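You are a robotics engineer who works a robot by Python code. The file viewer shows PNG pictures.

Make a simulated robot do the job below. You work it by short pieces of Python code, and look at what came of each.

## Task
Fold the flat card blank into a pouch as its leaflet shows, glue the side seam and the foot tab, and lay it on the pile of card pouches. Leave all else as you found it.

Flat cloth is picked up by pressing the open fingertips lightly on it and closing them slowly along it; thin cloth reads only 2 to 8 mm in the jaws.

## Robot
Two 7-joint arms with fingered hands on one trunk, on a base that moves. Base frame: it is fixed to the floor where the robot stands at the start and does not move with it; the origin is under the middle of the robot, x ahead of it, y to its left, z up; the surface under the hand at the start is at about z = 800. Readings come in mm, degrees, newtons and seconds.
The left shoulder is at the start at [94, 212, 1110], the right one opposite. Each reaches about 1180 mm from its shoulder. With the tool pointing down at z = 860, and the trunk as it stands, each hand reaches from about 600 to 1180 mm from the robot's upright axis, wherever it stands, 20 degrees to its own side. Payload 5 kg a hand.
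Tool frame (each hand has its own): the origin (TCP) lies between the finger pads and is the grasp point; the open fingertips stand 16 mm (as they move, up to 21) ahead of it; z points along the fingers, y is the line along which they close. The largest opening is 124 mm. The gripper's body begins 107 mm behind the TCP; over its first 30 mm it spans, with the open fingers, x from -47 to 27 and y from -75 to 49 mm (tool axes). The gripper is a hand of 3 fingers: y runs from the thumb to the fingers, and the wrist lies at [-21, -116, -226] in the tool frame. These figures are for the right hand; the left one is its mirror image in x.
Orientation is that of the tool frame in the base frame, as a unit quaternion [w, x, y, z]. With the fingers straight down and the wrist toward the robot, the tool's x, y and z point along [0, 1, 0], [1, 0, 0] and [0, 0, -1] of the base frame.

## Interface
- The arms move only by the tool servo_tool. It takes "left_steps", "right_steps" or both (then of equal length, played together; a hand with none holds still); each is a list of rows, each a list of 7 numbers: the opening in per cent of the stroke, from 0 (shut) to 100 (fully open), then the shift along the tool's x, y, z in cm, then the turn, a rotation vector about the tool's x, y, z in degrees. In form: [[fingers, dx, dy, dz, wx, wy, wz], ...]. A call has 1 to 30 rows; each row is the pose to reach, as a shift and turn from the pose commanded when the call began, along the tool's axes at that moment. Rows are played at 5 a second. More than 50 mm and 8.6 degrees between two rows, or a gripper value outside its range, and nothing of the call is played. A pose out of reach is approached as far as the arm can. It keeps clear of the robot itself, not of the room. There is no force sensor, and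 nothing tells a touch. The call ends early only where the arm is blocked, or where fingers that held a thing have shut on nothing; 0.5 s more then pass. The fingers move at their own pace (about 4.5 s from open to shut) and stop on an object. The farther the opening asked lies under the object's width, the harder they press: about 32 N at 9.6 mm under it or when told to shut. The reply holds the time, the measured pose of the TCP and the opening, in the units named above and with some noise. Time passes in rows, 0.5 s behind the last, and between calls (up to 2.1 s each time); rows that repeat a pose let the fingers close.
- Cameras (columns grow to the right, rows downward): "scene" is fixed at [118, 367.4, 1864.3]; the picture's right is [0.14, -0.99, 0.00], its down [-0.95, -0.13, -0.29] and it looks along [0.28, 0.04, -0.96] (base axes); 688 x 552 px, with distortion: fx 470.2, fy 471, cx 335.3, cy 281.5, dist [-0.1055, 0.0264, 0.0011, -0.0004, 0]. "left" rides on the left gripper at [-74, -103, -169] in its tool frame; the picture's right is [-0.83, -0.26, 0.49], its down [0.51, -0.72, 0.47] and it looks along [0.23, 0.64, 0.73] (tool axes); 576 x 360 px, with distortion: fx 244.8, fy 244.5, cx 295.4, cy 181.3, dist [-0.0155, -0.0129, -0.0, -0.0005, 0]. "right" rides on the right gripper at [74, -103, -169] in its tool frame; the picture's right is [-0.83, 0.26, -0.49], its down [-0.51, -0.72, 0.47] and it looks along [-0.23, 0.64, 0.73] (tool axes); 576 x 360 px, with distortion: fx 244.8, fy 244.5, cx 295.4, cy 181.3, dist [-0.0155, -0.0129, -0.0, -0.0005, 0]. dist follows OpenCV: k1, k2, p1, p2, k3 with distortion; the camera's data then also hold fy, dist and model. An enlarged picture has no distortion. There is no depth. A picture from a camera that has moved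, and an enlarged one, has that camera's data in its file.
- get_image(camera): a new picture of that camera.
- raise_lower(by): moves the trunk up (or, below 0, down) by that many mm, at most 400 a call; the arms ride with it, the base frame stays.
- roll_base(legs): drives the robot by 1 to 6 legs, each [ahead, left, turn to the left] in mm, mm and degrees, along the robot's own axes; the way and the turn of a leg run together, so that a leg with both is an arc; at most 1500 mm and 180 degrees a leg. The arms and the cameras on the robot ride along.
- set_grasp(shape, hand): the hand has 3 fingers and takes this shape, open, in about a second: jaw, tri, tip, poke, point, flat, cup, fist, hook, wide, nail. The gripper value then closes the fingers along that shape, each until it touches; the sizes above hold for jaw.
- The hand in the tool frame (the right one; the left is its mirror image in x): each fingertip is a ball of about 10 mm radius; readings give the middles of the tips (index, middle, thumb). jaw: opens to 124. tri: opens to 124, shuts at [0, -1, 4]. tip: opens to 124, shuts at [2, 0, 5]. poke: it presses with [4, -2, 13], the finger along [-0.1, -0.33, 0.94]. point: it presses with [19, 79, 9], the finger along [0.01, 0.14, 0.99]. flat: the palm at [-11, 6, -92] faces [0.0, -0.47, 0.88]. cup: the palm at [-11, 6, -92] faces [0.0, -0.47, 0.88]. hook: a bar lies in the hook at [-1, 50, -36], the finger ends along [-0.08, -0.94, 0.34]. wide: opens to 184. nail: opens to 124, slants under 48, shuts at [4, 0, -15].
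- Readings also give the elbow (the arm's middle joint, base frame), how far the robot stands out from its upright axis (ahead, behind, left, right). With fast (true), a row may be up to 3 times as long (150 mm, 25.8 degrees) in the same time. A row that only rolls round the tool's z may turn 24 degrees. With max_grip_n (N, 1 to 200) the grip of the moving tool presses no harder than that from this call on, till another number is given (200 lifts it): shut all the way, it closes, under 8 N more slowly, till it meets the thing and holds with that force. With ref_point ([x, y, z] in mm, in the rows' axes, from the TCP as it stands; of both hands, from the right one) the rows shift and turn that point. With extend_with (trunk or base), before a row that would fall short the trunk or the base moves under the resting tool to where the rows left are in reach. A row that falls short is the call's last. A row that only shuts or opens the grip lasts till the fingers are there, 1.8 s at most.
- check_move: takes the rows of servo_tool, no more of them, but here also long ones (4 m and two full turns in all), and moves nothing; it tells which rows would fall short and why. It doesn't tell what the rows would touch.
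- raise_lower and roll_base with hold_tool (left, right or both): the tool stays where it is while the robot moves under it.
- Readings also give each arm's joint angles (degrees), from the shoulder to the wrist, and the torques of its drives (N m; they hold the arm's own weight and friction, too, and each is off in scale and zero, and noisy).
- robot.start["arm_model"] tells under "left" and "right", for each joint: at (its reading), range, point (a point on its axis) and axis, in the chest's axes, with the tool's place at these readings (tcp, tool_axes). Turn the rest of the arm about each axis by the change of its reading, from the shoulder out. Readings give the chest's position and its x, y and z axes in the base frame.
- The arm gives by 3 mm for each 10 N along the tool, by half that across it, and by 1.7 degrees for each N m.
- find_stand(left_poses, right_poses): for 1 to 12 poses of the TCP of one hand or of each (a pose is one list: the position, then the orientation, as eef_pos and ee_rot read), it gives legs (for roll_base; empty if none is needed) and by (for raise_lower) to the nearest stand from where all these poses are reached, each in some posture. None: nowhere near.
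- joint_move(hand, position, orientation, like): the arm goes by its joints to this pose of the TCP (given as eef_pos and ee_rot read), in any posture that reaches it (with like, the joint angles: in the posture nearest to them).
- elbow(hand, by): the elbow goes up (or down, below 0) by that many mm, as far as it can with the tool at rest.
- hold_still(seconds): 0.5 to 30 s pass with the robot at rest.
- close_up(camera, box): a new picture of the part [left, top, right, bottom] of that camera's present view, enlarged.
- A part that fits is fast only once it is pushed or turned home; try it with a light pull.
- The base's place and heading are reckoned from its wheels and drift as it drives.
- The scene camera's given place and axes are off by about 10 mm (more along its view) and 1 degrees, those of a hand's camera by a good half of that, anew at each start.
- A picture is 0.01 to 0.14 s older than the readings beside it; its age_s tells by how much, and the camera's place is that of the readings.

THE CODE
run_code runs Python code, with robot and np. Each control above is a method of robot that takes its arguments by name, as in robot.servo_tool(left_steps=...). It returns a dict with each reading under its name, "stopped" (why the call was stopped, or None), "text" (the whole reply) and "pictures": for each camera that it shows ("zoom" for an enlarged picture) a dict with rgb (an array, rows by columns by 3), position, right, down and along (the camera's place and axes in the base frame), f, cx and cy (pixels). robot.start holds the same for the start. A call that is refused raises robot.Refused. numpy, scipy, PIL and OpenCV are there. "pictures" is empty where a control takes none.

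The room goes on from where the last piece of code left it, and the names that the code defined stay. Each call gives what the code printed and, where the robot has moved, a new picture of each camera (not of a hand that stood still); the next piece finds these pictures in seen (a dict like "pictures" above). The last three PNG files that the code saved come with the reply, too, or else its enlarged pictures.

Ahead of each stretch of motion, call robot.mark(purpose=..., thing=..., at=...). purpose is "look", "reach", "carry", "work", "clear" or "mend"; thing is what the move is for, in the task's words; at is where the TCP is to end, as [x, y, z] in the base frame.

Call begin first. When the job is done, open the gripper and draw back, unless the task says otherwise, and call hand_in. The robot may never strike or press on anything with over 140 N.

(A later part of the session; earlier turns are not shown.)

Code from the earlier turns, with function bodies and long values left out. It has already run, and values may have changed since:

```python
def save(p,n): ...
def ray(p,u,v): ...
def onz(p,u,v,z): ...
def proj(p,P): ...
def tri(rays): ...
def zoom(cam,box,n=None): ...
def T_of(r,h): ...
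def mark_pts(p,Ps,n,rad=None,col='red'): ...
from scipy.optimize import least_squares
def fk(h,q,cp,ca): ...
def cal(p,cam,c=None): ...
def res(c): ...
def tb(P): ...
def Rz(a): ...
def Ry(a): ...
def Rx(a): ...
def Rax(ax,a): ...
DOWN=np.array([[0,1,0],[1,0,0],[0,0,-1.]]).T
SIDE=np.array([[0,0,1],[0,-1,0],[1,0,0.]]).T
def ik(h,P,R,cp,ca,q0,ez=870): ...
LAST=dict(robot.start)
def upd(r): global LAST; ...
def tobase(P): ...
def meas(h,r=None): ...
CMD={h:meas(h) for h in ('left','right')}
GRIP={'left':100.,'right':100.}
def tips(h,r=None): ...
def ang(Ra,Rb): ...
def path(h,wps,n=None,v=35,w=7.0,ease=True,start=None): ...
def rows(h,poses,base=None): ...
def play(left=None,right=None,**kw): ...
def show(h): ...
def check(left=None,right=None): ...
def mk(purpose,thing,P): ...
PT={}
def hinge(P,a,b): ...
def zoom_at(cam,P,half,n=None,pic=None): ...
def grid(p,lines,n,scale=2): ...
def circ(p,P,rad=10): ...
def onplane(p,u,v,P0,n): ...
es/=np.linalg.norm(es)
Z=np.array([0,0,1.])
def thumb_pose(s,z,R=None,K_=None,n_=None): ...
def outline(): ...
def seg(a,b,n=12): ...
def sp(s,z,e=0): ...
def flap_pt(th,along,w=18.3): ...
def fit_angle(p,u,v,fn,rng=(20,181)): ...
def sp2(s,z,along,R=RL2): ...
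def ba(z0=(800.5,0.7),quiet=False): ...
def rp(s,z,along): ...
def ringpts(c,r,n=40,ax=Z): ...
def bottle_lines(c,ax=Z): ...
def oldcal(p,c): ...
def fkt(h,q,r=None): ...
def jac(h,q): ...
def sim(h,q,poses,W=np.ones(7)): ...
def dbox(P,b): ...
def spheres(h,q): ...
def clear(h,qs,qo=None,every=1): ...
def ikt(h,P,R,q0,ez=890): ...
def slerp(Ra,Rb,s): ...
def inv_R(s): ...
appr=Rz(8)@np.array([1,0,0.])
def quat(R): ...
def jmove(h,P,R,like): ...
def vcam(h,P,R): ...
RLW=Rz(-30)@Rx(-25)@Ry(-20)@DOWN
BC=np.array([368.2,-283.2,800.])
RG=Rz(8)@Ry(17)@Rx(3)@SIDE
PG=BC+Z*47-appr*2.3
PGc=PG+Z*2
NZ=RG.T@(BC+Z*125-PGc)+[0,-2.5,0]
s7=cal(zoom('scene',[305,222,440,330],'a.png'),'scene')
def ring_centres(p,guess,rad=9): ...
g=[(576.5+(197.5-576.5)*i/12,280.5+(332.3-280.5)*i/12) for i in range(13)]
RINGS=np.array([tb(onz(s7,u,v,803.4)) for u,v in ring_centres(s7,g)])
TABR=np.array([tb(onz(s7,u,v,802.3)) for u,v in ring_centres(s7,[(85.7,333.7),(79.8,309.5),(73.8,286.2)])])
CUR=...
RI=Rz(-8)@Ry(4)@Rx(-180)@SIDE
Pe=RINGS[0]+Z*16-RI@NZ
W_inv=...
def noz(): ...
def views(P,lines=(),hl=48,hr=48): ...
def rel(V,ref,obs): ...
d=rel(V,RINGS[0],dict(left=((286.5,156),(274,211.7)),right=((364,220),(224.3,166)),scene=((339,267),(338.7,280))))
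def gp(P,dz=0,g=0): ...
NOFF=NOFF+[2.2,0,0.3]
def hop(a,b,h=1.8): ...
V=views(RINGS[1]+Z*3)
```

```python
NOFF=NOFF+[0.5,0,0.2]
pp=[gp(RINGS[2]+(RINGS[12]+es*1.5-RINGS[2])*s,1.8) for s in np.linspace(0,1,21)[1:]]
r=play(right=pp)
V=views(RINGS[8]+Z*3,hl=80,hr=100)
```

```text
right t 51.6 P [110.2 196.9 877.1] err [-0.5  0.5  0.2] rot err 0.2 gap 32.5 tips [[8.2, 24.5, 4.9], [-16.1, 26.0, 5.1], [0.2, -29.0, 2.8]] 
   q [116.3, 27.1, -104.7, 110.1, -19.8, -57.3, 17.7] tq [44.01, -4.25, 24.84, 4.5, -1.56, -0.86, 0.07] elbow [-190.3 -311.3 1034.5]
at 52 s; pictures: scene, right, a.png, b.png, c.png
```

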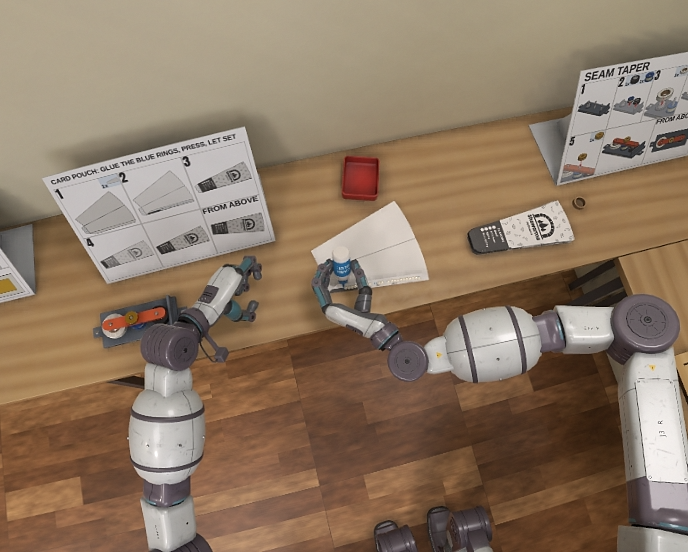

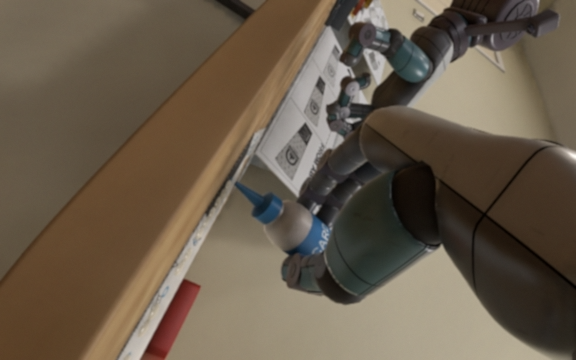

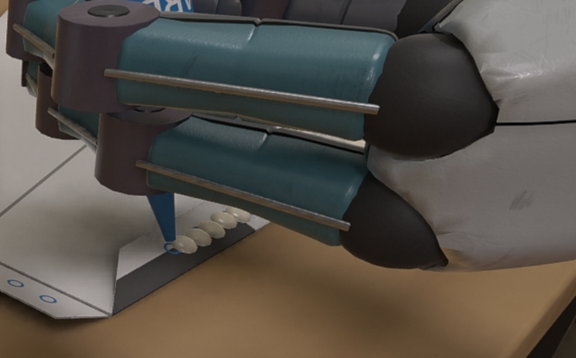

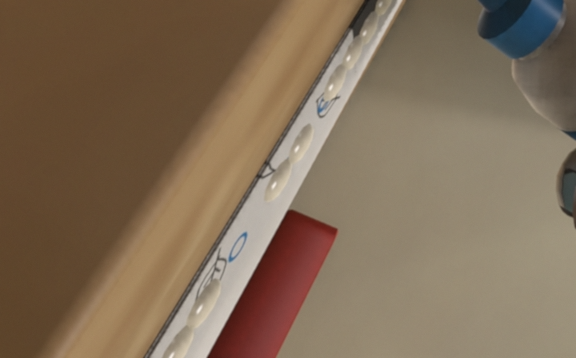

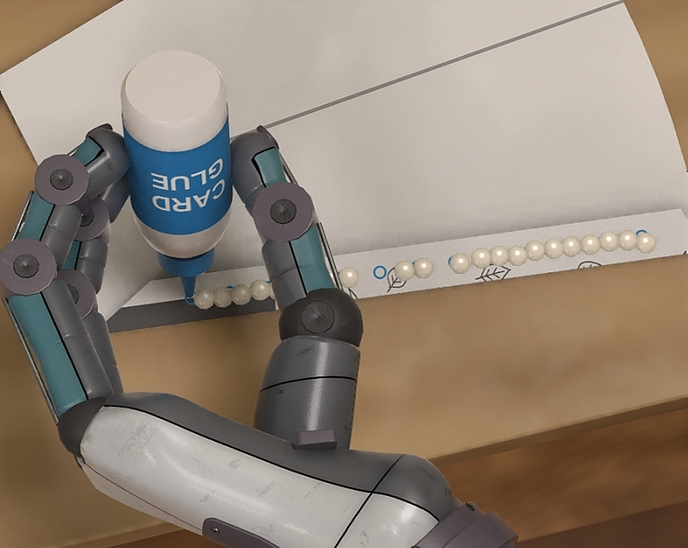

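```python
pp=[gp(RINGS[12]+es*3.2,0.6),gp(RINGS[12]+es*3.2,0.4),gp(RINGS[12]+es*3.5,9),gp((RINGS[12]+TABR[0])/2,14),gp(TABR[0],11),gp(TABR[0],6.5)]
mk('work','glue on the blue rings of the foot tab',gp(TABR[2],1)[0])
r=play(right=pp)
V=views(TABR[0]+Z*3,hl=48,hr=48)
```

```text
right t 53.1 P [122.4 247.1 879.9] err [ 0.   1.2 -0.6] rot err 0.1 gap 32.5 tips [[8.2, 24.5, 4.9], [-16.1, 26.0, 5.1], [0.2, -29.0, 2.8]] 
   q [116.5, 21.0, -104.0, 105.1, -17.7, -58.0, 17.1] tq [44.47, -5.62, 24.45, 5.77, -1.8, -0.57, 0.0] elbow [-176.4 -259.1 1031.5]
at 53 s; pictures: scene, right, a.png, b.png, c.png
```

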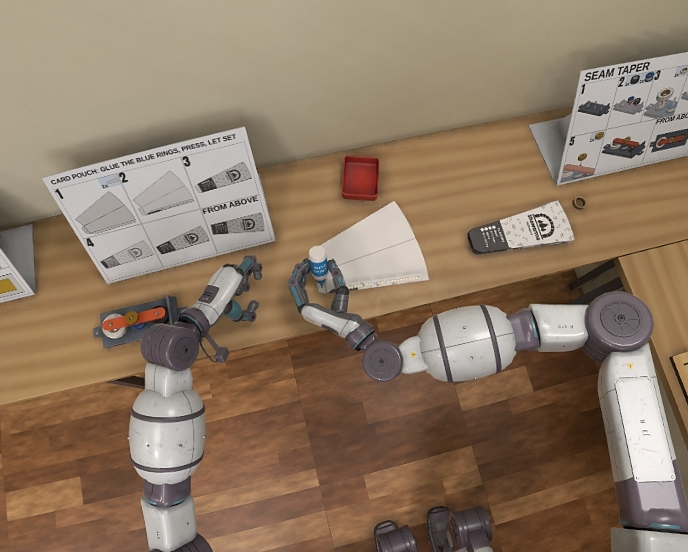

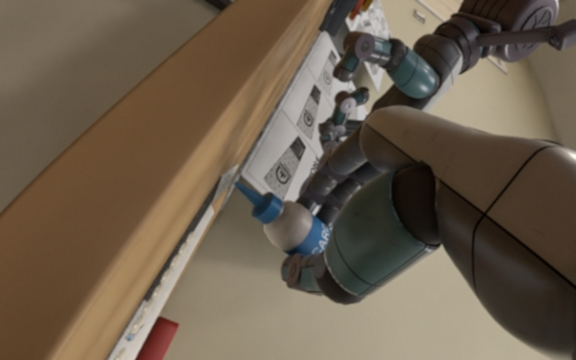

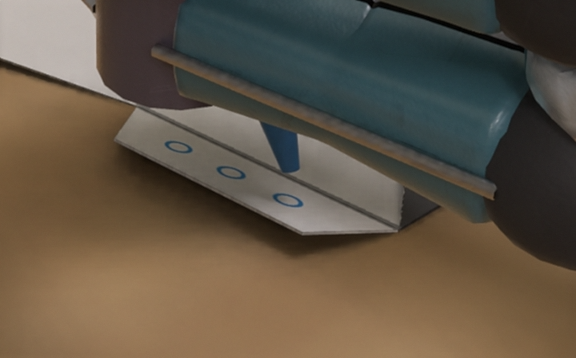

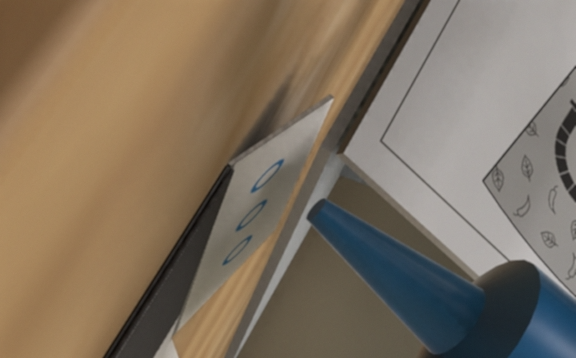

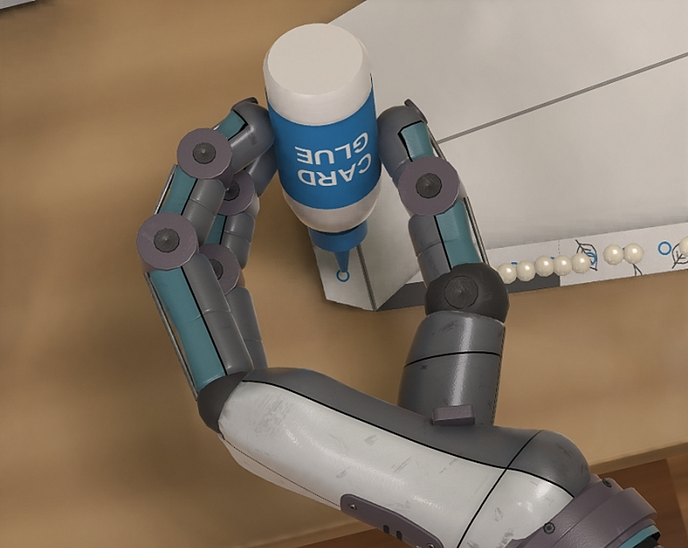

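```python
d=rel(V,TABR[0],dict(left=((290.5,170),(288,200)),right=((316,209),(267.5,175.5)),scene=((343.5,270),(343,276))))
print(NOFF); NOFF=CMD['right'][0]-(TABR[0]+d)+[0.8,0,0]; print(NOFF)
def dab(P,h=1.2): return [gp(P,5),gp(P,h),gp(P,h),gp(P,6)]
pp=dab(TABR[0])[1:]+dab(TABR[1])+dab(TABR[2])+[gp(TABR[2]+[-5,-15,0],14),gp(RINGS[12]+[10,0,0],16),gp(RINGS[10],13),gp(RINGS[9],7)]
T_TAB=LAST['clock']
r=play(right=pp)
V=views(RINGS[9]+Z*3,hl=110,hr=48)
z=zoom('scene',[305,222,440,330],'c.png')
```

```text
rel [ 0.5 -0.5  6.5] res [ 0.  -0.1 -0.  -0.1  0.1 -0. ]
[27.4  0.1 71.7]
[27.6  0.6 71.7]
right t 56.5 P [106.9 151.5 882.5] err [0.  1.1 0.4] rot err 0.2 gap 34.7 tips [[8.2, 24.5, 4.9], [-16.1, 26.0, 5.1], [0.3, -28.7, 3.4]] 
   q [117.0, 32.9, -105.1, 113.7, -21.1, -55.0, 18.3] tq [41.64, -4.7, 22.96, 4.3, -1.7, -0.83, 0.13] elbow [-210.8 -350.1 1040.2]
at 57 s; pictures: scene, right, a.png, b.png, c.png
```

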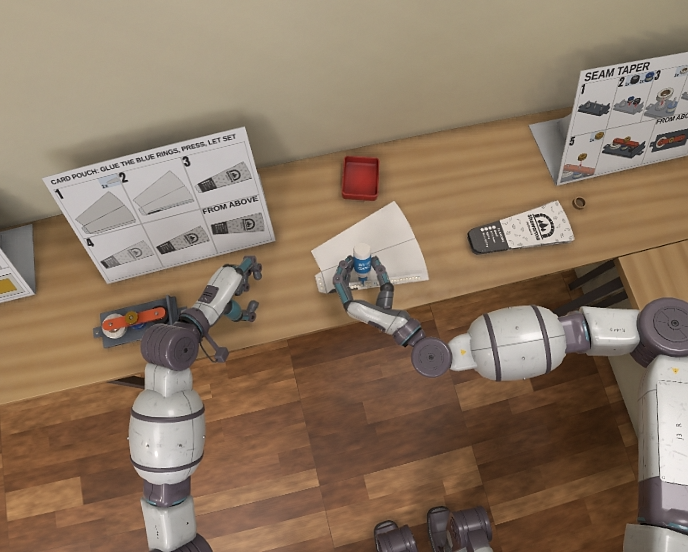

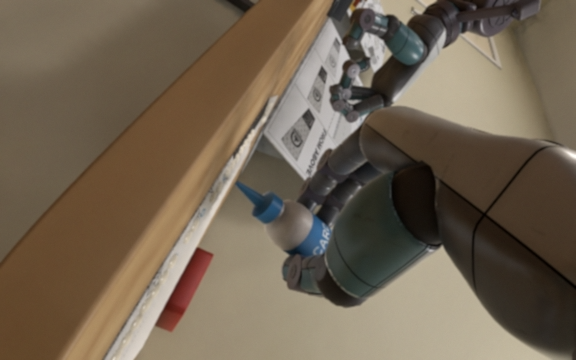

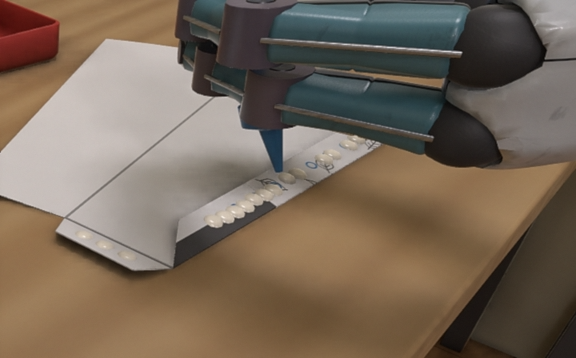

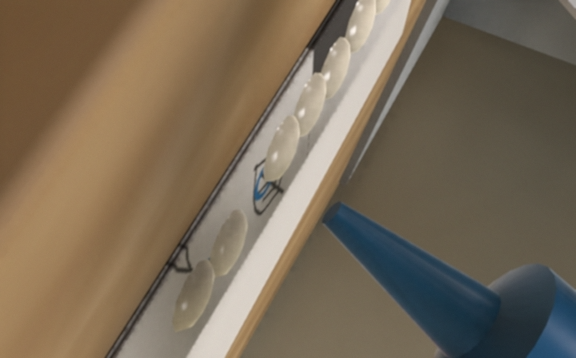

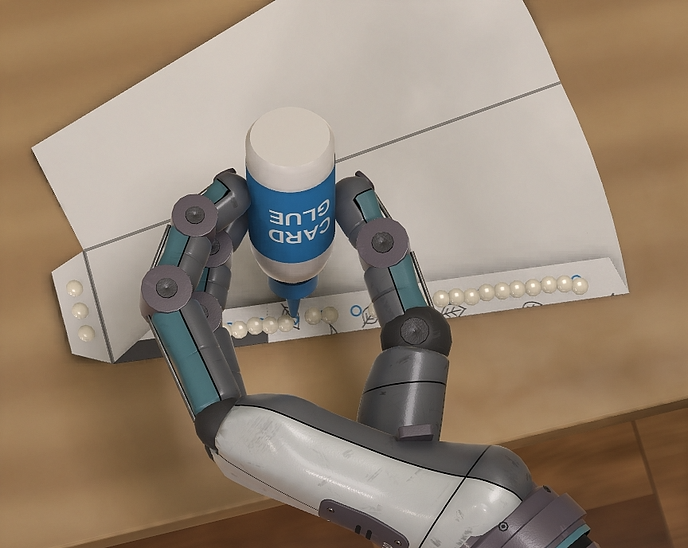

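```python
mk('mend','glue on the two skipped rings of the side seam',gp(RINGS[7],1)[0])
pp=dab(RINGS[9]-es*3.3,0.9)[1:]+[gp(RINGS[8],9)]+dab(RINGS[7]-es*0.8,0.9)+[gp(RINGS[7]+[3,-8,0],22),gp(RINGS[7]+[10,-28,0],40)]
r=play(right=pp)
z=zoom('left',[335,105,543,235],'a.png')
z=zoom('scene',[305,222,440,330],'b.png')
z=zoom('right',[90,90,346,250],'c.png')
```

```text
right t 59.0 P [113.6  92.3 915.7] err [-0.6 -0.   0.6] rot err 0.2 gap 34.7 tips [[8.2, 24.5, 4.9], [-16.1, 26.0, 5.1], [0.3, -28.7, 3.4]] 
   q [120.3, 40.0, -105.1, 116.8, -19.6, -50.3, 18.4] tq [39.93, -4.07, 22.84, 3.65, -1.54, -1.06, 0.21] elbow [-240.6 -401.3 1067.6]
at 59 s; pictures: scene, right, a.png, b.png, c.png
```

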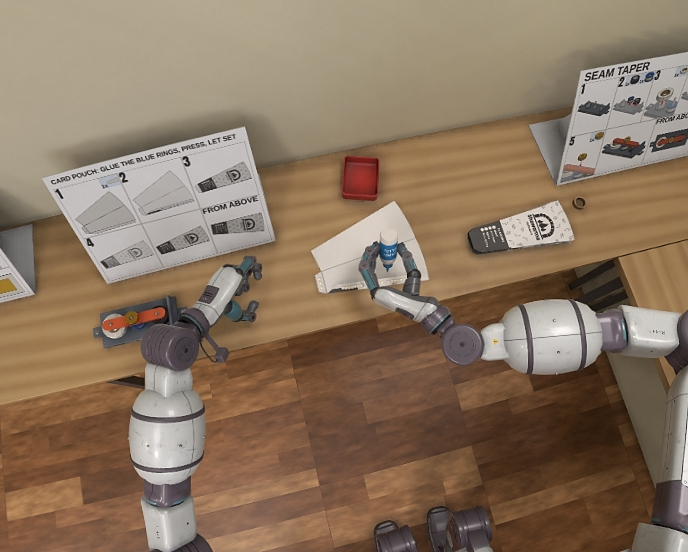

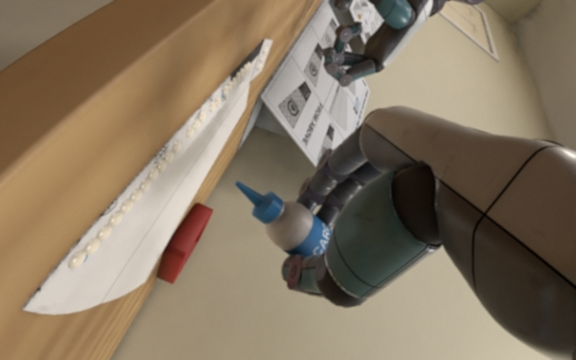

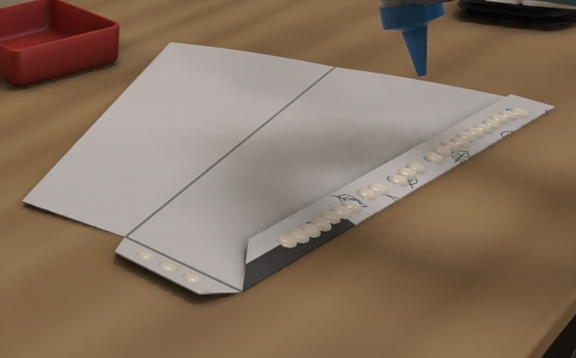

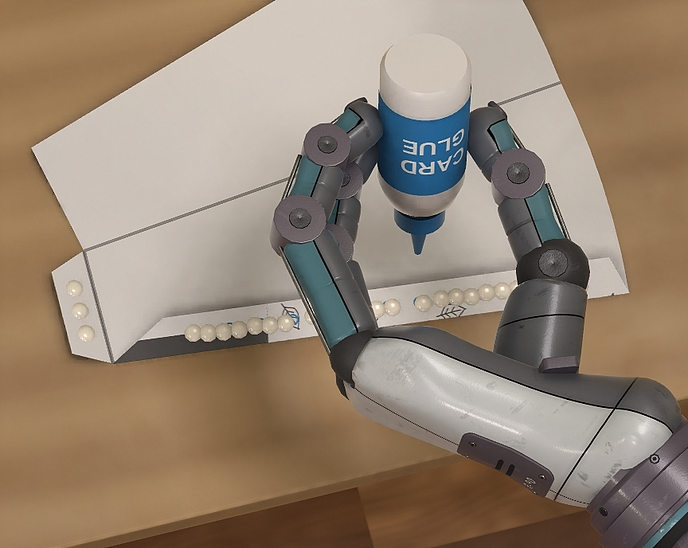

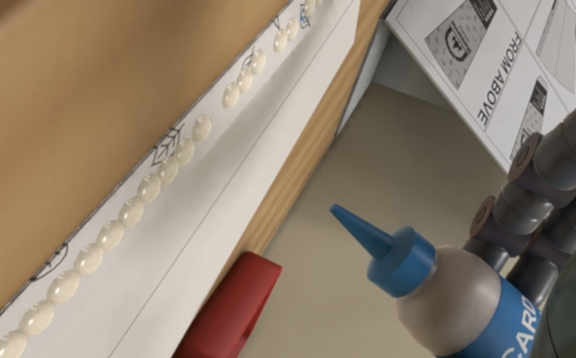

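```python
PUT=PGc+[0,-1.5,-0.5]
W_back=[([135,20,952],Rz(-4)@Ry(8)@Rx(-140)@SIDE,None),([210,-125,970],Rz(0)@Ry(12)@Rx(-80)@SIDE,None),([295,-245,950],Rz(6)@Ry(15)@Rx(-25)@SIDE,None),(PUT+Z*28-appr*4,RG,None)]
pr=path('right',W_back,w=7.8); print(len(pr))
pr2=path('right',[(PUT,RG,None)],n=3,start=pr[-1])
qr=sim('right',LAST['right_joint angles'],pr+pr2)
A_,C_,B_,D_=[CUR[k]+[-0.7,-0.5,0] for k in 'ACBD']
em=A_-C_; em[2]=0; em/=np.linalg.norm(em); nm=np.array([em[1],-em[0],0]); yaw_m=np.degrees(np.arctan2(nm[1],nm[0])); print(yaw_m)
IX=np.array([-2.9,31.7,-15.2]); AL=48; KM=A_-em*AL; KM[2]=800; RAD=57.1+(AL+6)*52.8/242; print(RAD)
RB=Rz(yaw_m+4)@Ry(10)@DOWN
def ip(s,z,R=RB,e=0): return (KM+nm*s+Z*z+em*e-R@IX,R,GRIP['left'])
pl=path('left',[([140,290,870],slerp(RLW,RB,0.6),None),ip(RAD+20,32)],n=14)
pl=[(CMD['left'][0],CMD['left'][1],GRIP['left'])]*6+pl
ql=sim('left',LAST['left_joint angles'],pl)
clear('right',qr,ql,every=3); clear('left',ql,qr,every=3); check(pl,pr)
```

```text
25
7.207651503976863
68.88181818181818
0 [ 119.   41. -103.  117.  -22.  -50.   22.] elb [-247. -410. 1060.] 77 cam-table | 221 knuck-knuck
3 [108.  47. -92. 116. -38. -47.  46.] elb [-287. -444. 1008.] 67 cam-table | 270 knuck-knuck
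6 [ 99.  49. -83. 113. -51. -49.  71.] elb [-316. -458.  967.] 58 cam-table | 325 knuck-knuck
9 [ 93.  49. -76. 109. -55. -55.  93.] elb [-332. -460.  940.] 62 cam-table | 356 knuck-knuck
12 [ 90.  48. -69. 104. -54. -60. 111.] elb [-337. -453.  920.] 53 wrist-table | 310 cam-cam
15 [ 87.  46. -62. 100. -46. -64. 125.] elb [-335. -441.  903.] 48 elbow-table2 | 245 cam-cam
18 [ 86.  43. -55.  95. -35. -65. 136.] elb [-328. -426.  891.] 46 elbow-table2 | 194 cam-cam
21 [ 86.  38. -48.  86. -22. -64. 144.] elb [-309. -398.  882.] 53 f2-table | 229 cam-cam
24 [ 87.  32. -44.  73. -13. -60. 150.] elb [-283. -356.  872.] 23 f2-table | 247 wrist-cam
27 [ 86.  31. -44.  71. -15. -58. 153.] elb [-284. -349.  864.] 2 f2-table | 255 wrist-cam
0 [ 70.  49. -22.  93.  87. -56.  -4.] elb [-419.  656.  866.] 48 knuck-leaf1 | 221 knuck-knuck
3 [ 70.  49. -22.  93.  87. -56.  -4.] elb [-419.  656.  866.] 48 knuck-leaf1 | 270 knuck-knuck
6 [ 71.  50. -23.  94.  84. -56.   0.] elb [-415.  657.  871.] 47 knuck-leaf1 | 325 knuck-knuck
9 [ 79.  48. -30.  98.  67. -64.  21.] elb [-376.  644.  891.] 33 knuck-leaf1 | 356 knuck-knuck
12 [ 87.  42. -37.  98.  54. -76.  35.] elb [-322.  605.  904.] 14 knuck-leaf1 | 310 cam-cam
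15 [ 93.  34. -44.  93.  46. -86.  43.] elb [-268.  551.  917.] 32 knuck-leaf1 | 245 cam-cam
18 [ 98.  25. -50.  82.  39. -92.  48.] elb [-222.  477.  929.] 55 knuck-table | 194 cam-cam
19 [ 99.  23. -51.  79.  38. -93.  49.] elb [-215.  463.  931.] 48 knuck-table | 196 cam-cam
left 20 every row is in reach
left fingertips at the last pose, as now bent (base frame): [[553.0, 430.0, 832.0], [521.0, 428.0, 879.0], [499.0, 395.0, 845.0]]
right 25 right hand would fall short: row 25 (row 25: joint 3, 5 at its end (1 is at the shoulder); short by 6.0 mm and 111.0 degrees; another posture of the arm reaches the last pose; with extend_with the robot looks for a place from which the rows are in reach)
right fingertips at the last pose, as now bent (base frame): [[871.0, 9.0, 881.0], [865.0, 5.0, 858.0], [842.0, 54.0, 877.0]]
at 59 s; pictures: scene
```

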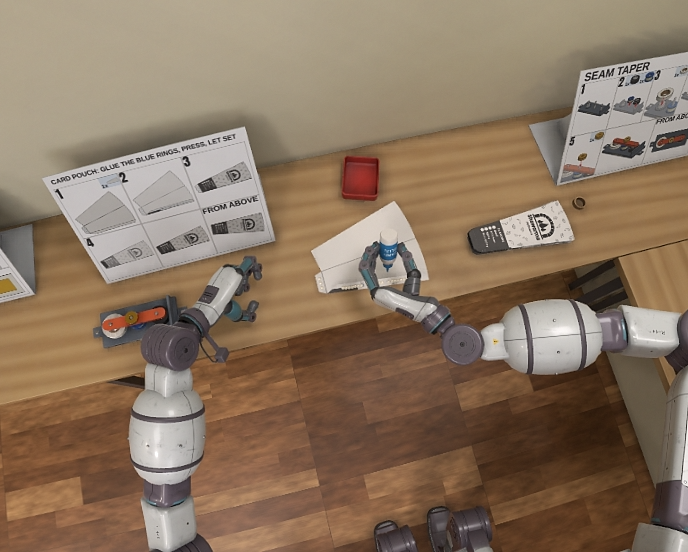

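```python
pr=path('right',W_back[:3],w=7.8); print(ang(CMD['right'][1],pr[-1][1]),len(pr))
pl=[(CMD['left'][0],CMD['left'][1],GRIP['left'])]*5+path('left',[([125,280,870],slerp(RLW,RB,0.6),None),ip(RAD+20,30)],n=len(pr)-5)
mk('carry','glue bottle',PUT)
r=play(pl,pr)
r=upd(robot.elbow(hand='right',by=45)); show('right')
pr=path('right',[(PUT+Z*30-appr*5,RG,None),(PUT+Z*5,RG,None)],v=28)
clear('right',sim('right',LAST['right_joint angles'],pr+[(PUT,RG,0)]),every=2)
```

```text
152.9965376457115 21
left t 63.7 P [196.  194.6 819.9] err [ 0.9 -1.6 -0.6] rot err 0.3 gap 44.3 tips [[-2.9, 31.7, -15.2], [13.4, -3.8, -56.2], [-3.6, -32.0, -16.0]] 
   q [98.6, 23.0, -51.6, 79.3, 38.1, -92.5, 49.0] tq [47.46, 2.07, 14.46, 10.65, -0.55, 0.81, 0.17] elbow [-214.4  462.2  929.8]
right t 63.7 P [ 294.9 -245.1  949.9] err [-0.1 -0.1 -0.1] rot err 0.4 gap 33.0 tips [[8.2, 24.5, 4.9], [-15.8, 24.3, 4.5], [-0.6, -29.3, 4.2]] 
   q [85.2, 40.8, -50.5, 90.3, -26.9, -63.8, 141.5] tq [42.0, 7.05, 23.13, 9.31, -1.77, 0.0, 0.36] elbow [-318.5 -413.5  888.6]
right t 64.5 P [ 295.  -245.3  950.6] err [-0.  -0.3  0.6] rot err 0.4 gap 33.0 tips [[8.2, 24.5, 4.9], [-15.8, 24.3, 4.5], [-0.6, -29.3, 4.2]] 
   q [91.9, 44.0, -61.3, 90.3, -23.9, -66.6, 147.9] tq [44.44, 6.76, 21.72, 8.73, -1.83, -0.24, 0.08] elbow [-309.3 -428.8  926.4]
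0 [ 92.  43. -60.  88. -22. -66. 149.] elb [-305. -424.  924.] 65 wrist-pile | 220 cam-cam
2 [ 92.  39. -57.  79. -14. -63. 154.] elb [-288. -399.  915.] 45 knuck-leaf2 | 240 wrist-cam
4 [ 91.  36. -54.  72. -10. -61. 158.] elb [-277. -375.  903.] 29 f2-table | 248 wrist-cam
6 [ 91.  35. -55.  71. -11. -59. 159.] elb [-277. -370.  896.] 15 f2-table | 254 wrist-cam
at 65 s; pictures: scene, right, left
```

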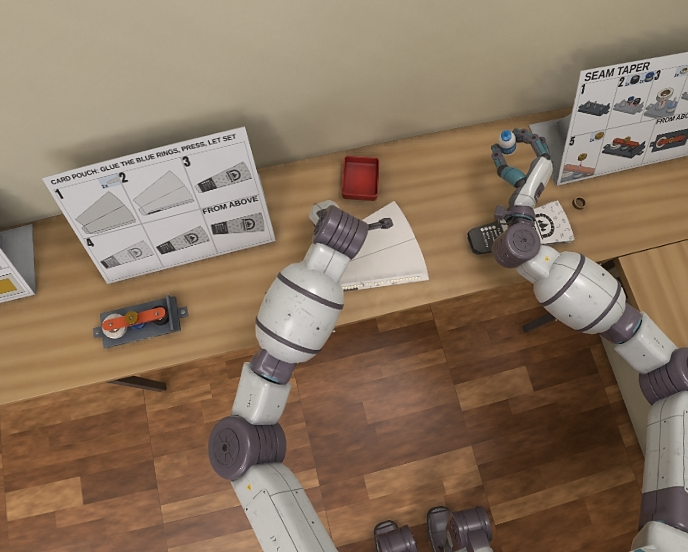

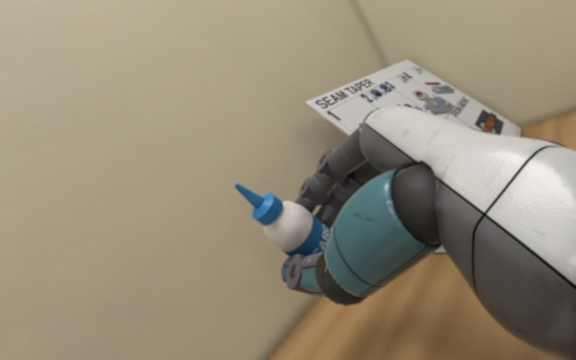

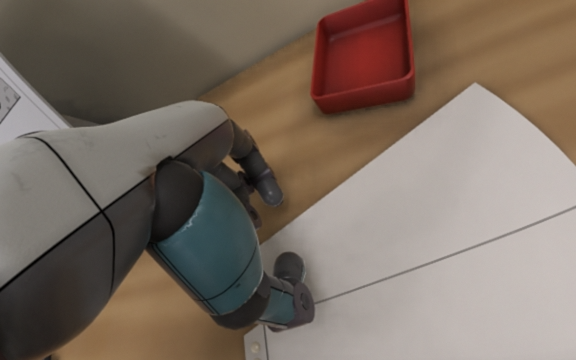

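```python
pr=pr+[(PUT+Z*1.5,RG,0),(PUT,RG,0),(PUT,RG,48),(PUT,RG,48)]
r=play(right=pr)
z=cal(zoom('right',[200,170,408,300]),'right'); grid(z,bottle_lines(BC),'a.png',1)
```

```text
right t 67.9 P [ 366.7 -285.2  847.9] err [ 0.8 -0.1 -0.6] rot err 0.3 gap 59.0 tips [[8.4, 39.1, 4.8], [-16.2, 39.0, 4.8], [-0.3, -41.3, 3.7]] 
   q [87.0, 32.4, -47.0, 70.7, -14.3, -58.4, 154.4] tq [46.57, 5.59, 19.1, 11.12, -1.54, 0.3, 0.1] elbow [-281.1 -355.7  875.1]
at 68 s; pictures: scene, right, a.png
```

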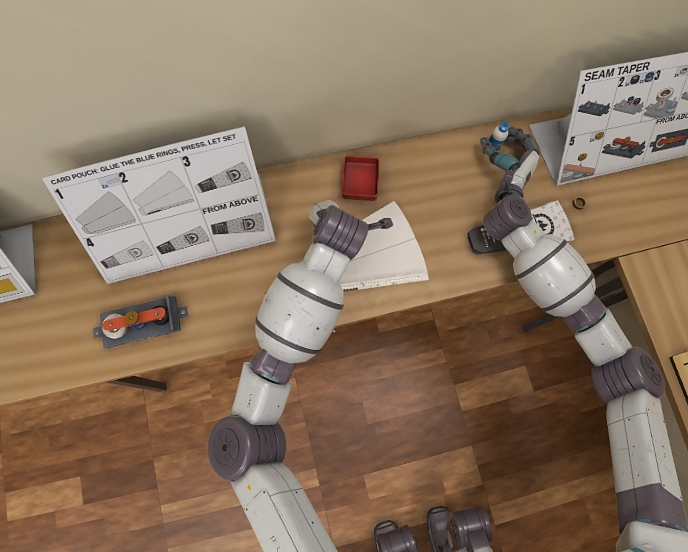

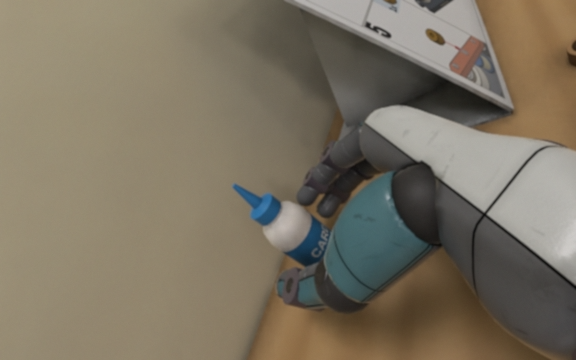

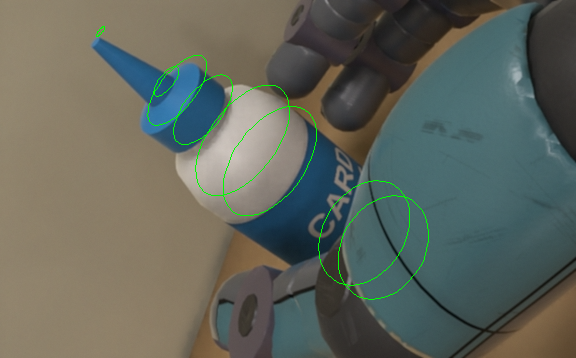

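```python
Pb=PG-appr*100+Z*95
pr=path('right',[(PG-appr*52+Z*20,RG,52),(Pb,RG,60)])
qb=sim('right',LAST['right_joint angles'],pr)[-1]
RF=Rz(82)@DOWN; PF=np.array([85,-130,945.])
qf=ikt('right',PF,RF,[86,34,-30,95,76,-90,-40],900)
qs=[qb+(qf-qb)*s for s in np.linspace(0,1,9)]; clear('right',qs,every=1)
for q in qs:
    P,R,_=fkt('right',q); print(P,min((P+R@np.array(c))[2] for c in [[0,-60,10],[0,-80,-35],[-25,60,10],[-25,85,-35]]).round())
clear('right',sim('right',qf,path('right',[([78,-135,785],RF,None),([70,-170,790],RF,None)],start=(PF,RF,100))),every=3)
```

```text
0 [ 84.  44. -43.  95.  -6. -72. 149.] elb [-337. -433.  889.] 28 knuck-leaf2 | 264 wrist-cam
1 [ 85.  42. -40.  93.   4. -77. 125.] elb [-325. -421.  889.] 38 knuck-leaf2 | 261 wrist-cam
2 [ 86.  40. -37.  92.  15. -81. 100.] elb [-314. -409.  889.] 56 elbow-table2 | 253 cam-cam
3 [ 86.  38. -34.  91.  25. -86.  76.] elb [-302. -397.  890.] 65 elbow-table2 | 229 cam-cam
4 [ 87.  36. -31.  89.  35. -91.  52.] elb [-291. -384.  891.] 76 elbow-table2 | 212 cam-cam
5 [ 88.  34. -27.  88.  46. -95.  27.] elb [-280. -371.  892.] 85 knuck-pile | 216 cam-cam
6 [  89.   31.  -24.   87.   56. -100.    3.] elb [-270. -358.  894.] 97 knuck-pile | 215 knuck-cam
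7 [  90.   29.  -21.   85.   66. -105.  -22.] elb [-260. -345.  897.] 111 elbow-table2 | 168 knuck-cam
8 [  91.   27.  -18.   84.   77. -109.  -46.] elb [-251. -331.  900.] 125 elbow-table2 | 147 knuck-cam
[ 266.9 -297.4  942. ] 912.0
[ 263.1 -284.4  911.4] 888.0
[ 247.1 -261.4  885.9] 868.0
[ 220.8 -232.6  870.6] 854.0
[ 188.  -203.3  868. ] 849.0
[ 153.9 -178.1  877.3] 854.0
[ 123.6 -158.8  895.3] 871.0
[ 100.5 -144.1  918.5] 899.0
[  85. -130.  945.] 935.0
0 [  89.   28.  -18.   85.   76. -108.  -47.] elb [-261. -333.  884.] 115 elbow-table2 | 149 knuck-cam
3 [  80.   28.  -19.   84.   73. -100.  -54.] elb [-303. -337.  831.] 34 thb-pile | 198 palm2-cam
6 [  78.   31.  -17.   85.   74. -101.  -56.] elb [-320. -359.  828.] 5 knuck-pile | 236 knuck-cam
at 68 s; pictures: none, as the robot has not moved
```

```python
mk('clear','glue bottle',Pb)
r=play(right=pr,max_grip_n=200)
mk('reach','mouth end of the card blank',[78,-135,790])
r=jmove('right',PF,RF,ikt('right',PF,RF,qf,925))
r=upd(robot.set_grasp(shape='flat',hand='right')); GRIP['right']=100.; show('right'); print(tips('right'))
z=zoom('scene',[400,170,590,322],'a.png')
```

```text
right t 69.5 P [ 266.8 -297.2  942.9] err [-0.1  0.2  0.9] rot err 0.3 gap 73.8 tips [[9.3, 45.1, 5.5], [-16.8, 47.2, 5.2], [-0.6, -48.1, 3.7]] 
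   q [83.3, 43.5, -42.9, 94.9, -6.3, -71.9, 148.9] tq [39.05, 9.53, 20.55, 10.58, -1.86, 0.39, 0.24] elbow [-335.1 -434.3  886.2]
{}
right t 74.7 P [  85.  -129.1  945.5] err [-0.   0.9  0.5] rot err 0.3 gap 73.9 tips [[9.3, 45.1, 5.5], [-16.8, 47.2, 5.2], [-0.6, -48.1, 3.7]] 
   q [102.1, 42.2, -44.9, 84.4, 96.5, -90.6, -44.6] tq [44.61, 4.02, 21.61, 6.62, 0.83, 0.86, 0.53] elbow [-272.3 -420.6  985.7]
right t 75.6 P [  85.  -129.1  945.8] err [-0.   0.9  0.8] rot err 0.3 gap 119.0 tips [[14.9, 115.0, -25.3], [-14.8, 127.9, -19.9], [56.0, 67.0, -58.9]] 
   q [102.2, 42.2, -45.0, 84.3, 96.5, -90.7, -44.5] tq [45.35, 1.37, 19.64, 7.18, 0.96, 0.73, 0.31] elbow [-272.3 -420.6  985.7]
[[  86.3  -13.2  971.6]
 [ 117.5   -4.6  966.2]
 [  38.9  -55.2 1005.1]]
at 76 s; pictures: scene, right, a.png
```

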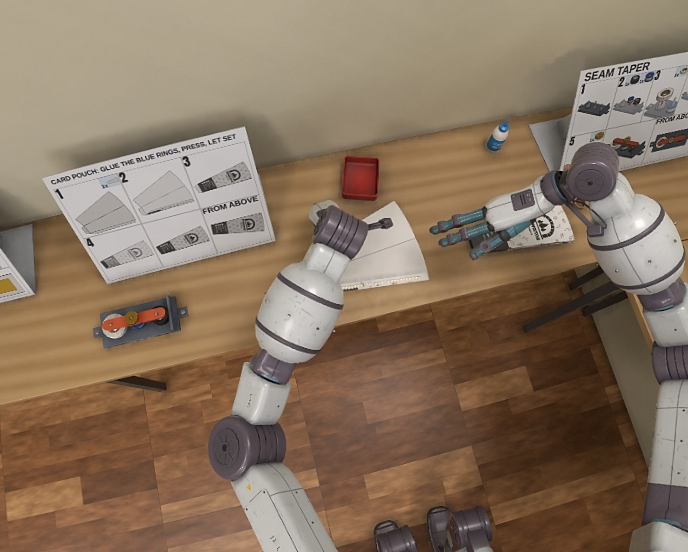

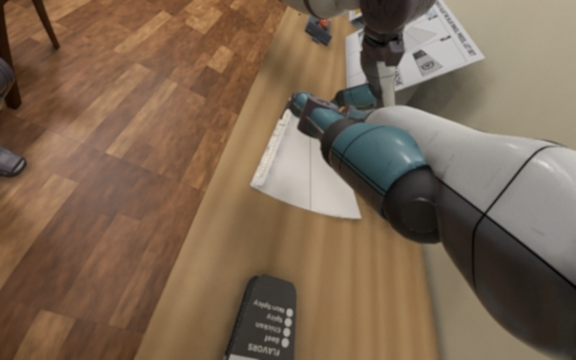

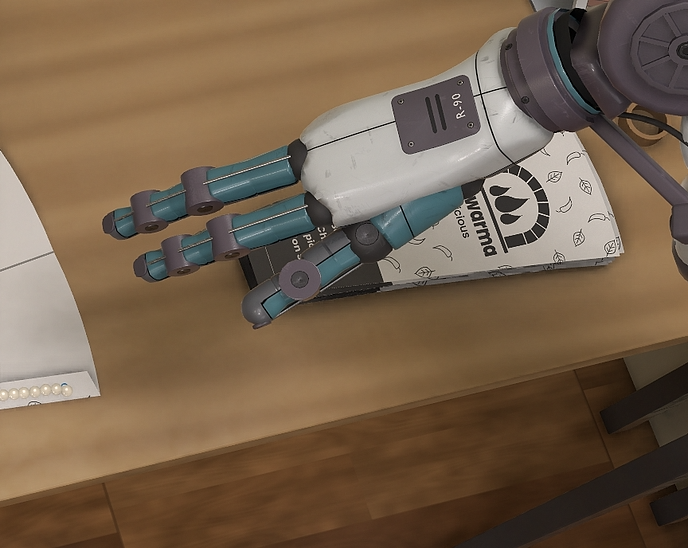

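```python
FI=np.array([14.9,115,-25.3]); FM=np.array([-14.8,127.9,-19.9])
from scipy.optimize import brentq
rho=brentq(lambda a:((Rx(a)@DOWN)@(FI-FM))[2],-30,30); RFH=Rz(69)@Rx(rho)@DOWN; print(rho,RFH@(FM-FI))
def fp(Pi,R=RFH): return (np.array(Pi,float)-R@FI,R,100)
pr=path('right',[fp([85,-7,840]),fp([85,-5.5,814])],v=40)+[fp([85,-5.5,808]),fp([85,-5.5,805])]
pl=path('left',[ip(RAD+16,14)],n=3)
clear('right',sim('right',LAST['right_joint angles'],pr),every=4)
r=play(pl,pr); print(tips('right')); t=tips('left'); print((t[0]-KM)@nm,t[0][2])
def big(th,al=AL,rad=RAD): return A_*[1,1,0]+Z*800.2-em*al+rad*(nm*np.cos(np.radians(th))+Z*np.sin(np.radians(th)))
def bigline(th): return [([big(th,0,0),big(th,-6,57.1),big(th,236,109.9),big(th,246.5,0),big(th,0,0)],'lime'),([big(th)],'blue')]
z=zoom_at('left',big(4),70); grid(z,bigline(3.7)+[(circ(z,t[0]),'red')],'a.png',1)
z=zoom('scene',[385,230,475,302],'b.png')
```

```text
-10.304846468766044 [32.8  1.2  0. ]
0 [100.  44. -45.  88.  95. -87. -43.] elb [-287. -434.  978.] 119 elbow-table2 | 146 knuck-cam
4 [ 86.  49. -47. 101.  78. -68. -34.] elb [-353. -468.  920.] 26 knuck-table | 194 palm2-cam
6 [ 85.  49. -47. 100.  78. -67. -34.] elb [-354. -467.  916.] 17 knuck-table | 198 palm2-cam
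left t 77.5 P [192.8 193.7 804.4] err [ 1.6 -1.9 -0.1] rot err 0.2 gap 44.3 tips [[-2.9, 31.7, -15.2], [13.4, -3.8, -56.2], [-3.6, -32.0, -16.0]] 
   q [97.5, 23.1, -51.8, 79.7, 37.3, -91.9, 49.8] tq [47.54, 1.77, 14.32, 10.63, -0.51, 0.7, 0.13] elbow [-217.8  467.2  920.4]
right t 77.5 P [  63.1 -120.4  782.4] err [ 1.4 -0.7 -0.4] rot err 0.1 gap 119.0 tips [[15.4, 117.9, -30.1], [-15.5, 131.2, -23.8], [51.1, 69.3, -58.0]] 
   q [85.1, 49.1, -46.9, 100.2, 78.0, -67.5, -34.6] tq [37.06, 8.66, 22.05, 9.1, 0.61, 0.87, 0.33] elbow [-352.  -466.3  917.8]
[[ 86.3  -3.  809.2]
 [120.5  -1.9 808.5]
 [ 31.4 -34.  830.4]]
86.19622004148178 813.9180701638464
at 77 s; pictures: scene, right, left, a.png, b.png
```

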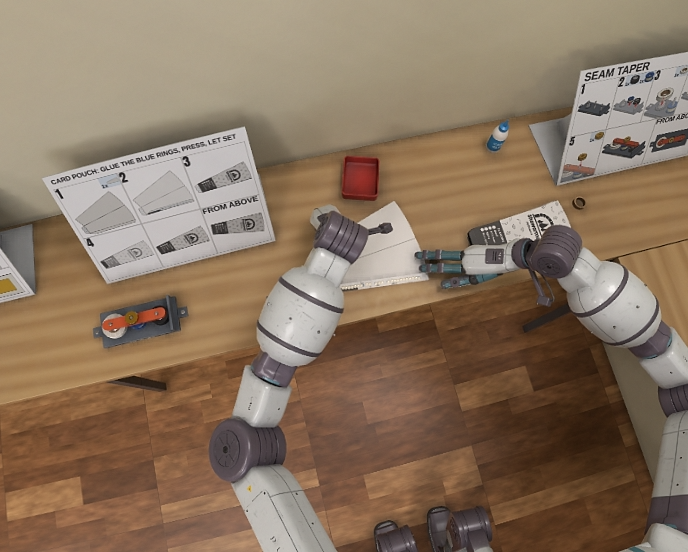

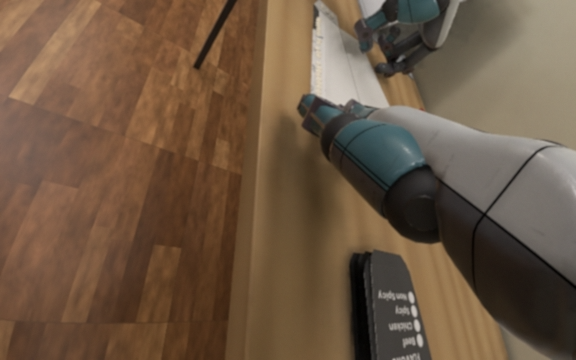

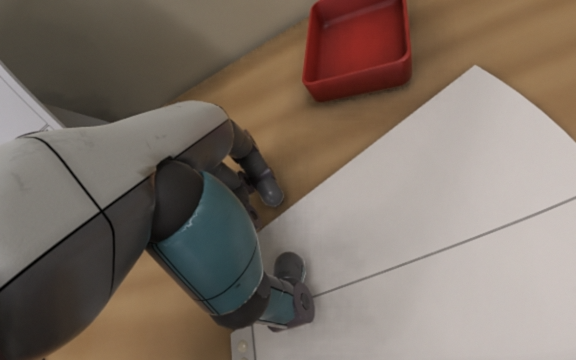

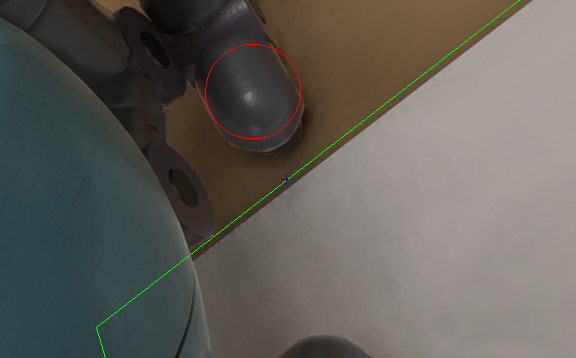

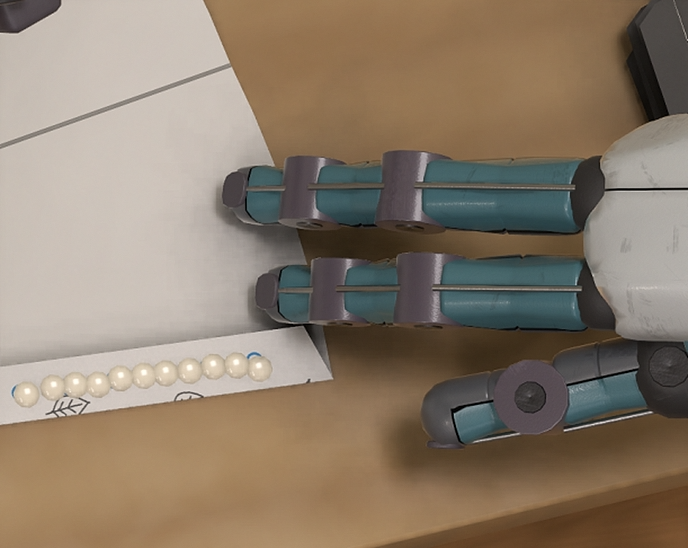

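```python
def arc(th,phi,rho=9.2):
    t,f=np.radians(th),np.radians(phi); return ip(RAD*np.cos(t)+rho*np.cos(f),0.2+RAD*np.sin(t)+rho*np.sin(f))
pr=[fp([84,-8,802]),fp([83,-10.5,798.5])]
pl=[ip(RAD+13,12.5),ip(RAD+9,12.2),ip(RAD+6,12.2),arc(4.2,54),arc(7,57),arc(12,58),arc(19,58),arc(27,58),arc(35,58)]
mk('work','big panel of the card blank',ip(-RAD+16,8)[0])
r=play(pl,pr); print(tips('right')); t=tips('left'); print((t[0]-KM)@nm,t[0][2])
z=zoom_at('left',big(35),70); grid(z,bigline(35),'a.png',1)
z=zoom_at('right',big(35),70); grid(z,bigline(35),'b.png',1)
```

```text
left t 79.7 P [168.1 190.9 836.3] err [ 0.3 -1.8 -1.7] rot err 0.2 gap 44.5 tips [[-2.9, 31.7, -15.2], [13.4, -3.8, -56.2], [-3.6, -32.0, -16.0]] 
   q [97.8, 24.3, -50.5, 85.0, 38.1, -96.5, 51.4] tq [47.47, 1.49, 14.52, 9.88, -0.42, 0.65, 0.1] elbow [-221.5  474.   926.9]
right t 79.7 P [  59.1 -122.   777.7] err [-0.6  2.7  1.4] rot err 1.1 gap 119.0 tips [[15.4, 117.9, -30.1], [-15.5, 131.2, -23.8], [51.1, 69.3, -58.0]] 
   q [83.9, 49.7, -46.3, 100.5, 78.8, -66.1, -35.3] tq [32.45, 10.71, 19.84, 7.43, -0.09, -0.7, 0.07] elbow [-361.6 -469.7  915. ]
[[ 81.8  -5.1 806.9]
 [116.   -3.9 806.4]
 [ 26.9 -36.6 827.1]]
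61.3275319799937 845.8180701638464
at 80 s; pictures: scene, right, left, a.png, b.png
```

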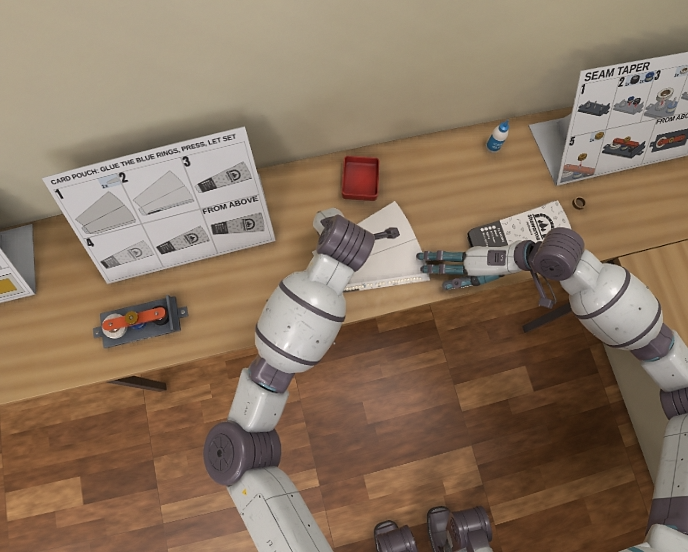

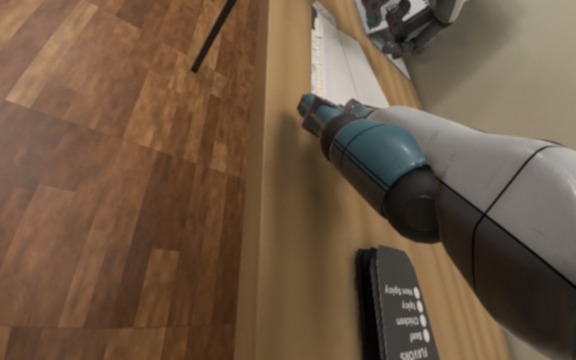

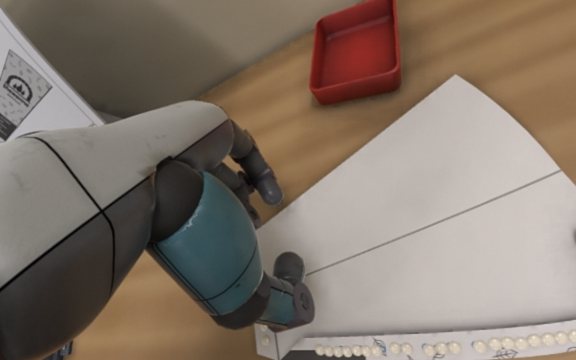

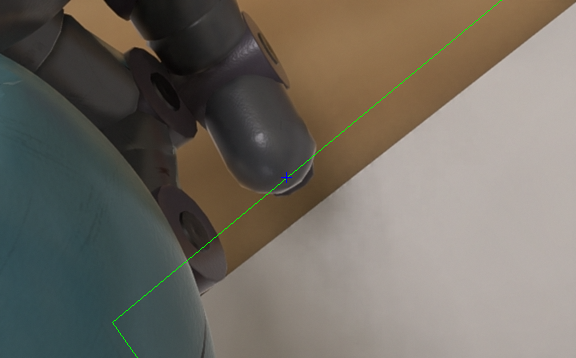

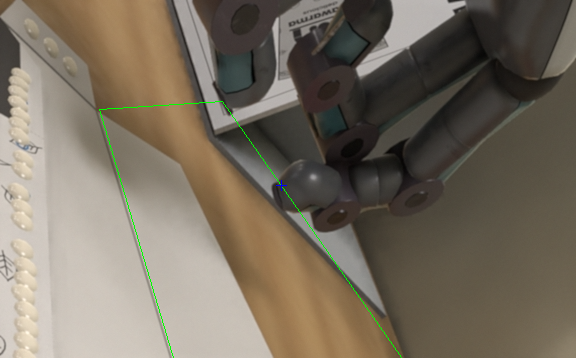

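```python
s8=cal(zoom('scene',[335,195,460,295],'a.png'),'scene')
l8=cal(zoom('left',[230,160,550,360],'b.png'),'left')
r8=cal(zoom('right',[290,0,450,100],'c.png'),'right')
```

```text
at 80 s; pictures: a.png, b.png, c.png
```

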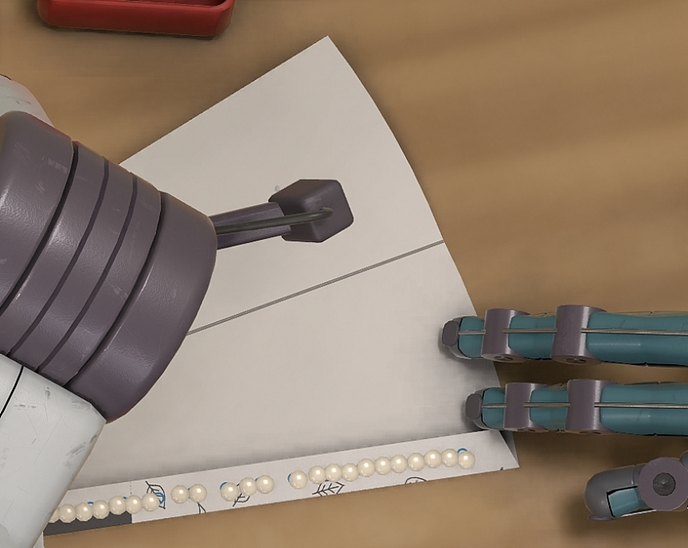

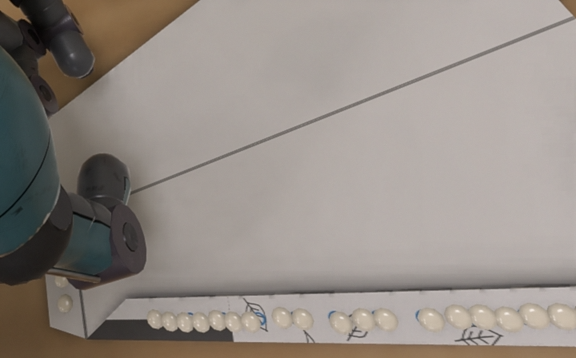

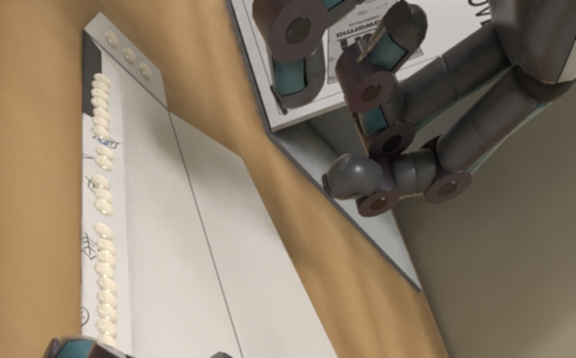

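```python
for k,p,uv,z_ in [('C',s8,(444,241.5),800.1),('D',s8,(520,467),800.2),('E',s8,(328,36),807.1),('B',l8,(84.5,338),800.2),('A',r8,(168,109),800.1),('G',r8,(243,158),803.9),('B',r8,(84,31),800.2),('C',l8,(575,17.5),800.1)]:
    P=tb(onz(p,*uv,z_)); print(k,P,P-CUR.get(k,PT[k]+[1,1.4,0]))
for uv,z_ in [((133,192),800.1),((350,107),800.1)]:
    P=tb(onz(l8,*uv,z_)); print('crease',(P-KM)@nm,(P-KM)@em)
for uv,z_ in [((55,116),804.5),((200,0),805.5)]:
    P=tb(onz(l8,*uv,z_)); print('edge',(P-KM)@nm,(P-KM)@em, RAD-(P-KM)@em*52.8/242)
P,e=tri([ray(l8,71,57),ray(r8,348,177)]); P=tb(P); print(P,e,(P-KM)@nm,(P-KM)@em, 'cmd',(CMD['left'][0]+RB@IX-KM)@nm,(CMD['left'][0]+RB@IX)[2]); Pm,Rm=meas('left'); print(Rm.T@(P-Pm))
```

```text
C [164.4  -8.8 800.1] [-1.9 -1.6 -0. ]
D [ 54.5 -11.9 800.2] [-1.8 -3.1  0. ]
E [271.6  17.1 807.1] [-1.6 -0.8 -0. ]
B [ 75.5 235.9 800.2] [-3.  -0.5  0. ]
A [132.4 234.7 800.1] [-3.  -2.1 -0. ]
G [189.9 249.4 803.9] [-0.8 -1.4  0. ]
B [ 76.  231.  800.2] [-2.6 -5.4  0. ]
C [164.6  -8.6 800.1] [-1.8 -1.4 -0. ]
crease -2.218969889155772 7.6225160726236005
crease -1.9131327788687051 -108.28456818412906
edge 55.63277603843324 41.74107916379227 59.77467363699077
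edge 82.10365697460725 -68.29358492862006 83.78223671169891
[205.2 198.7 844.4] [np.float64(0.4860063462495555), np.float64(0.48600634624956)] 65.11393111028248 1.7978399689001736 cmd 61.29993940892449 847.5110302867471
[  0.3  35.9 -14.5]
at 80 s; pictures: none, as the robot has not moved
```

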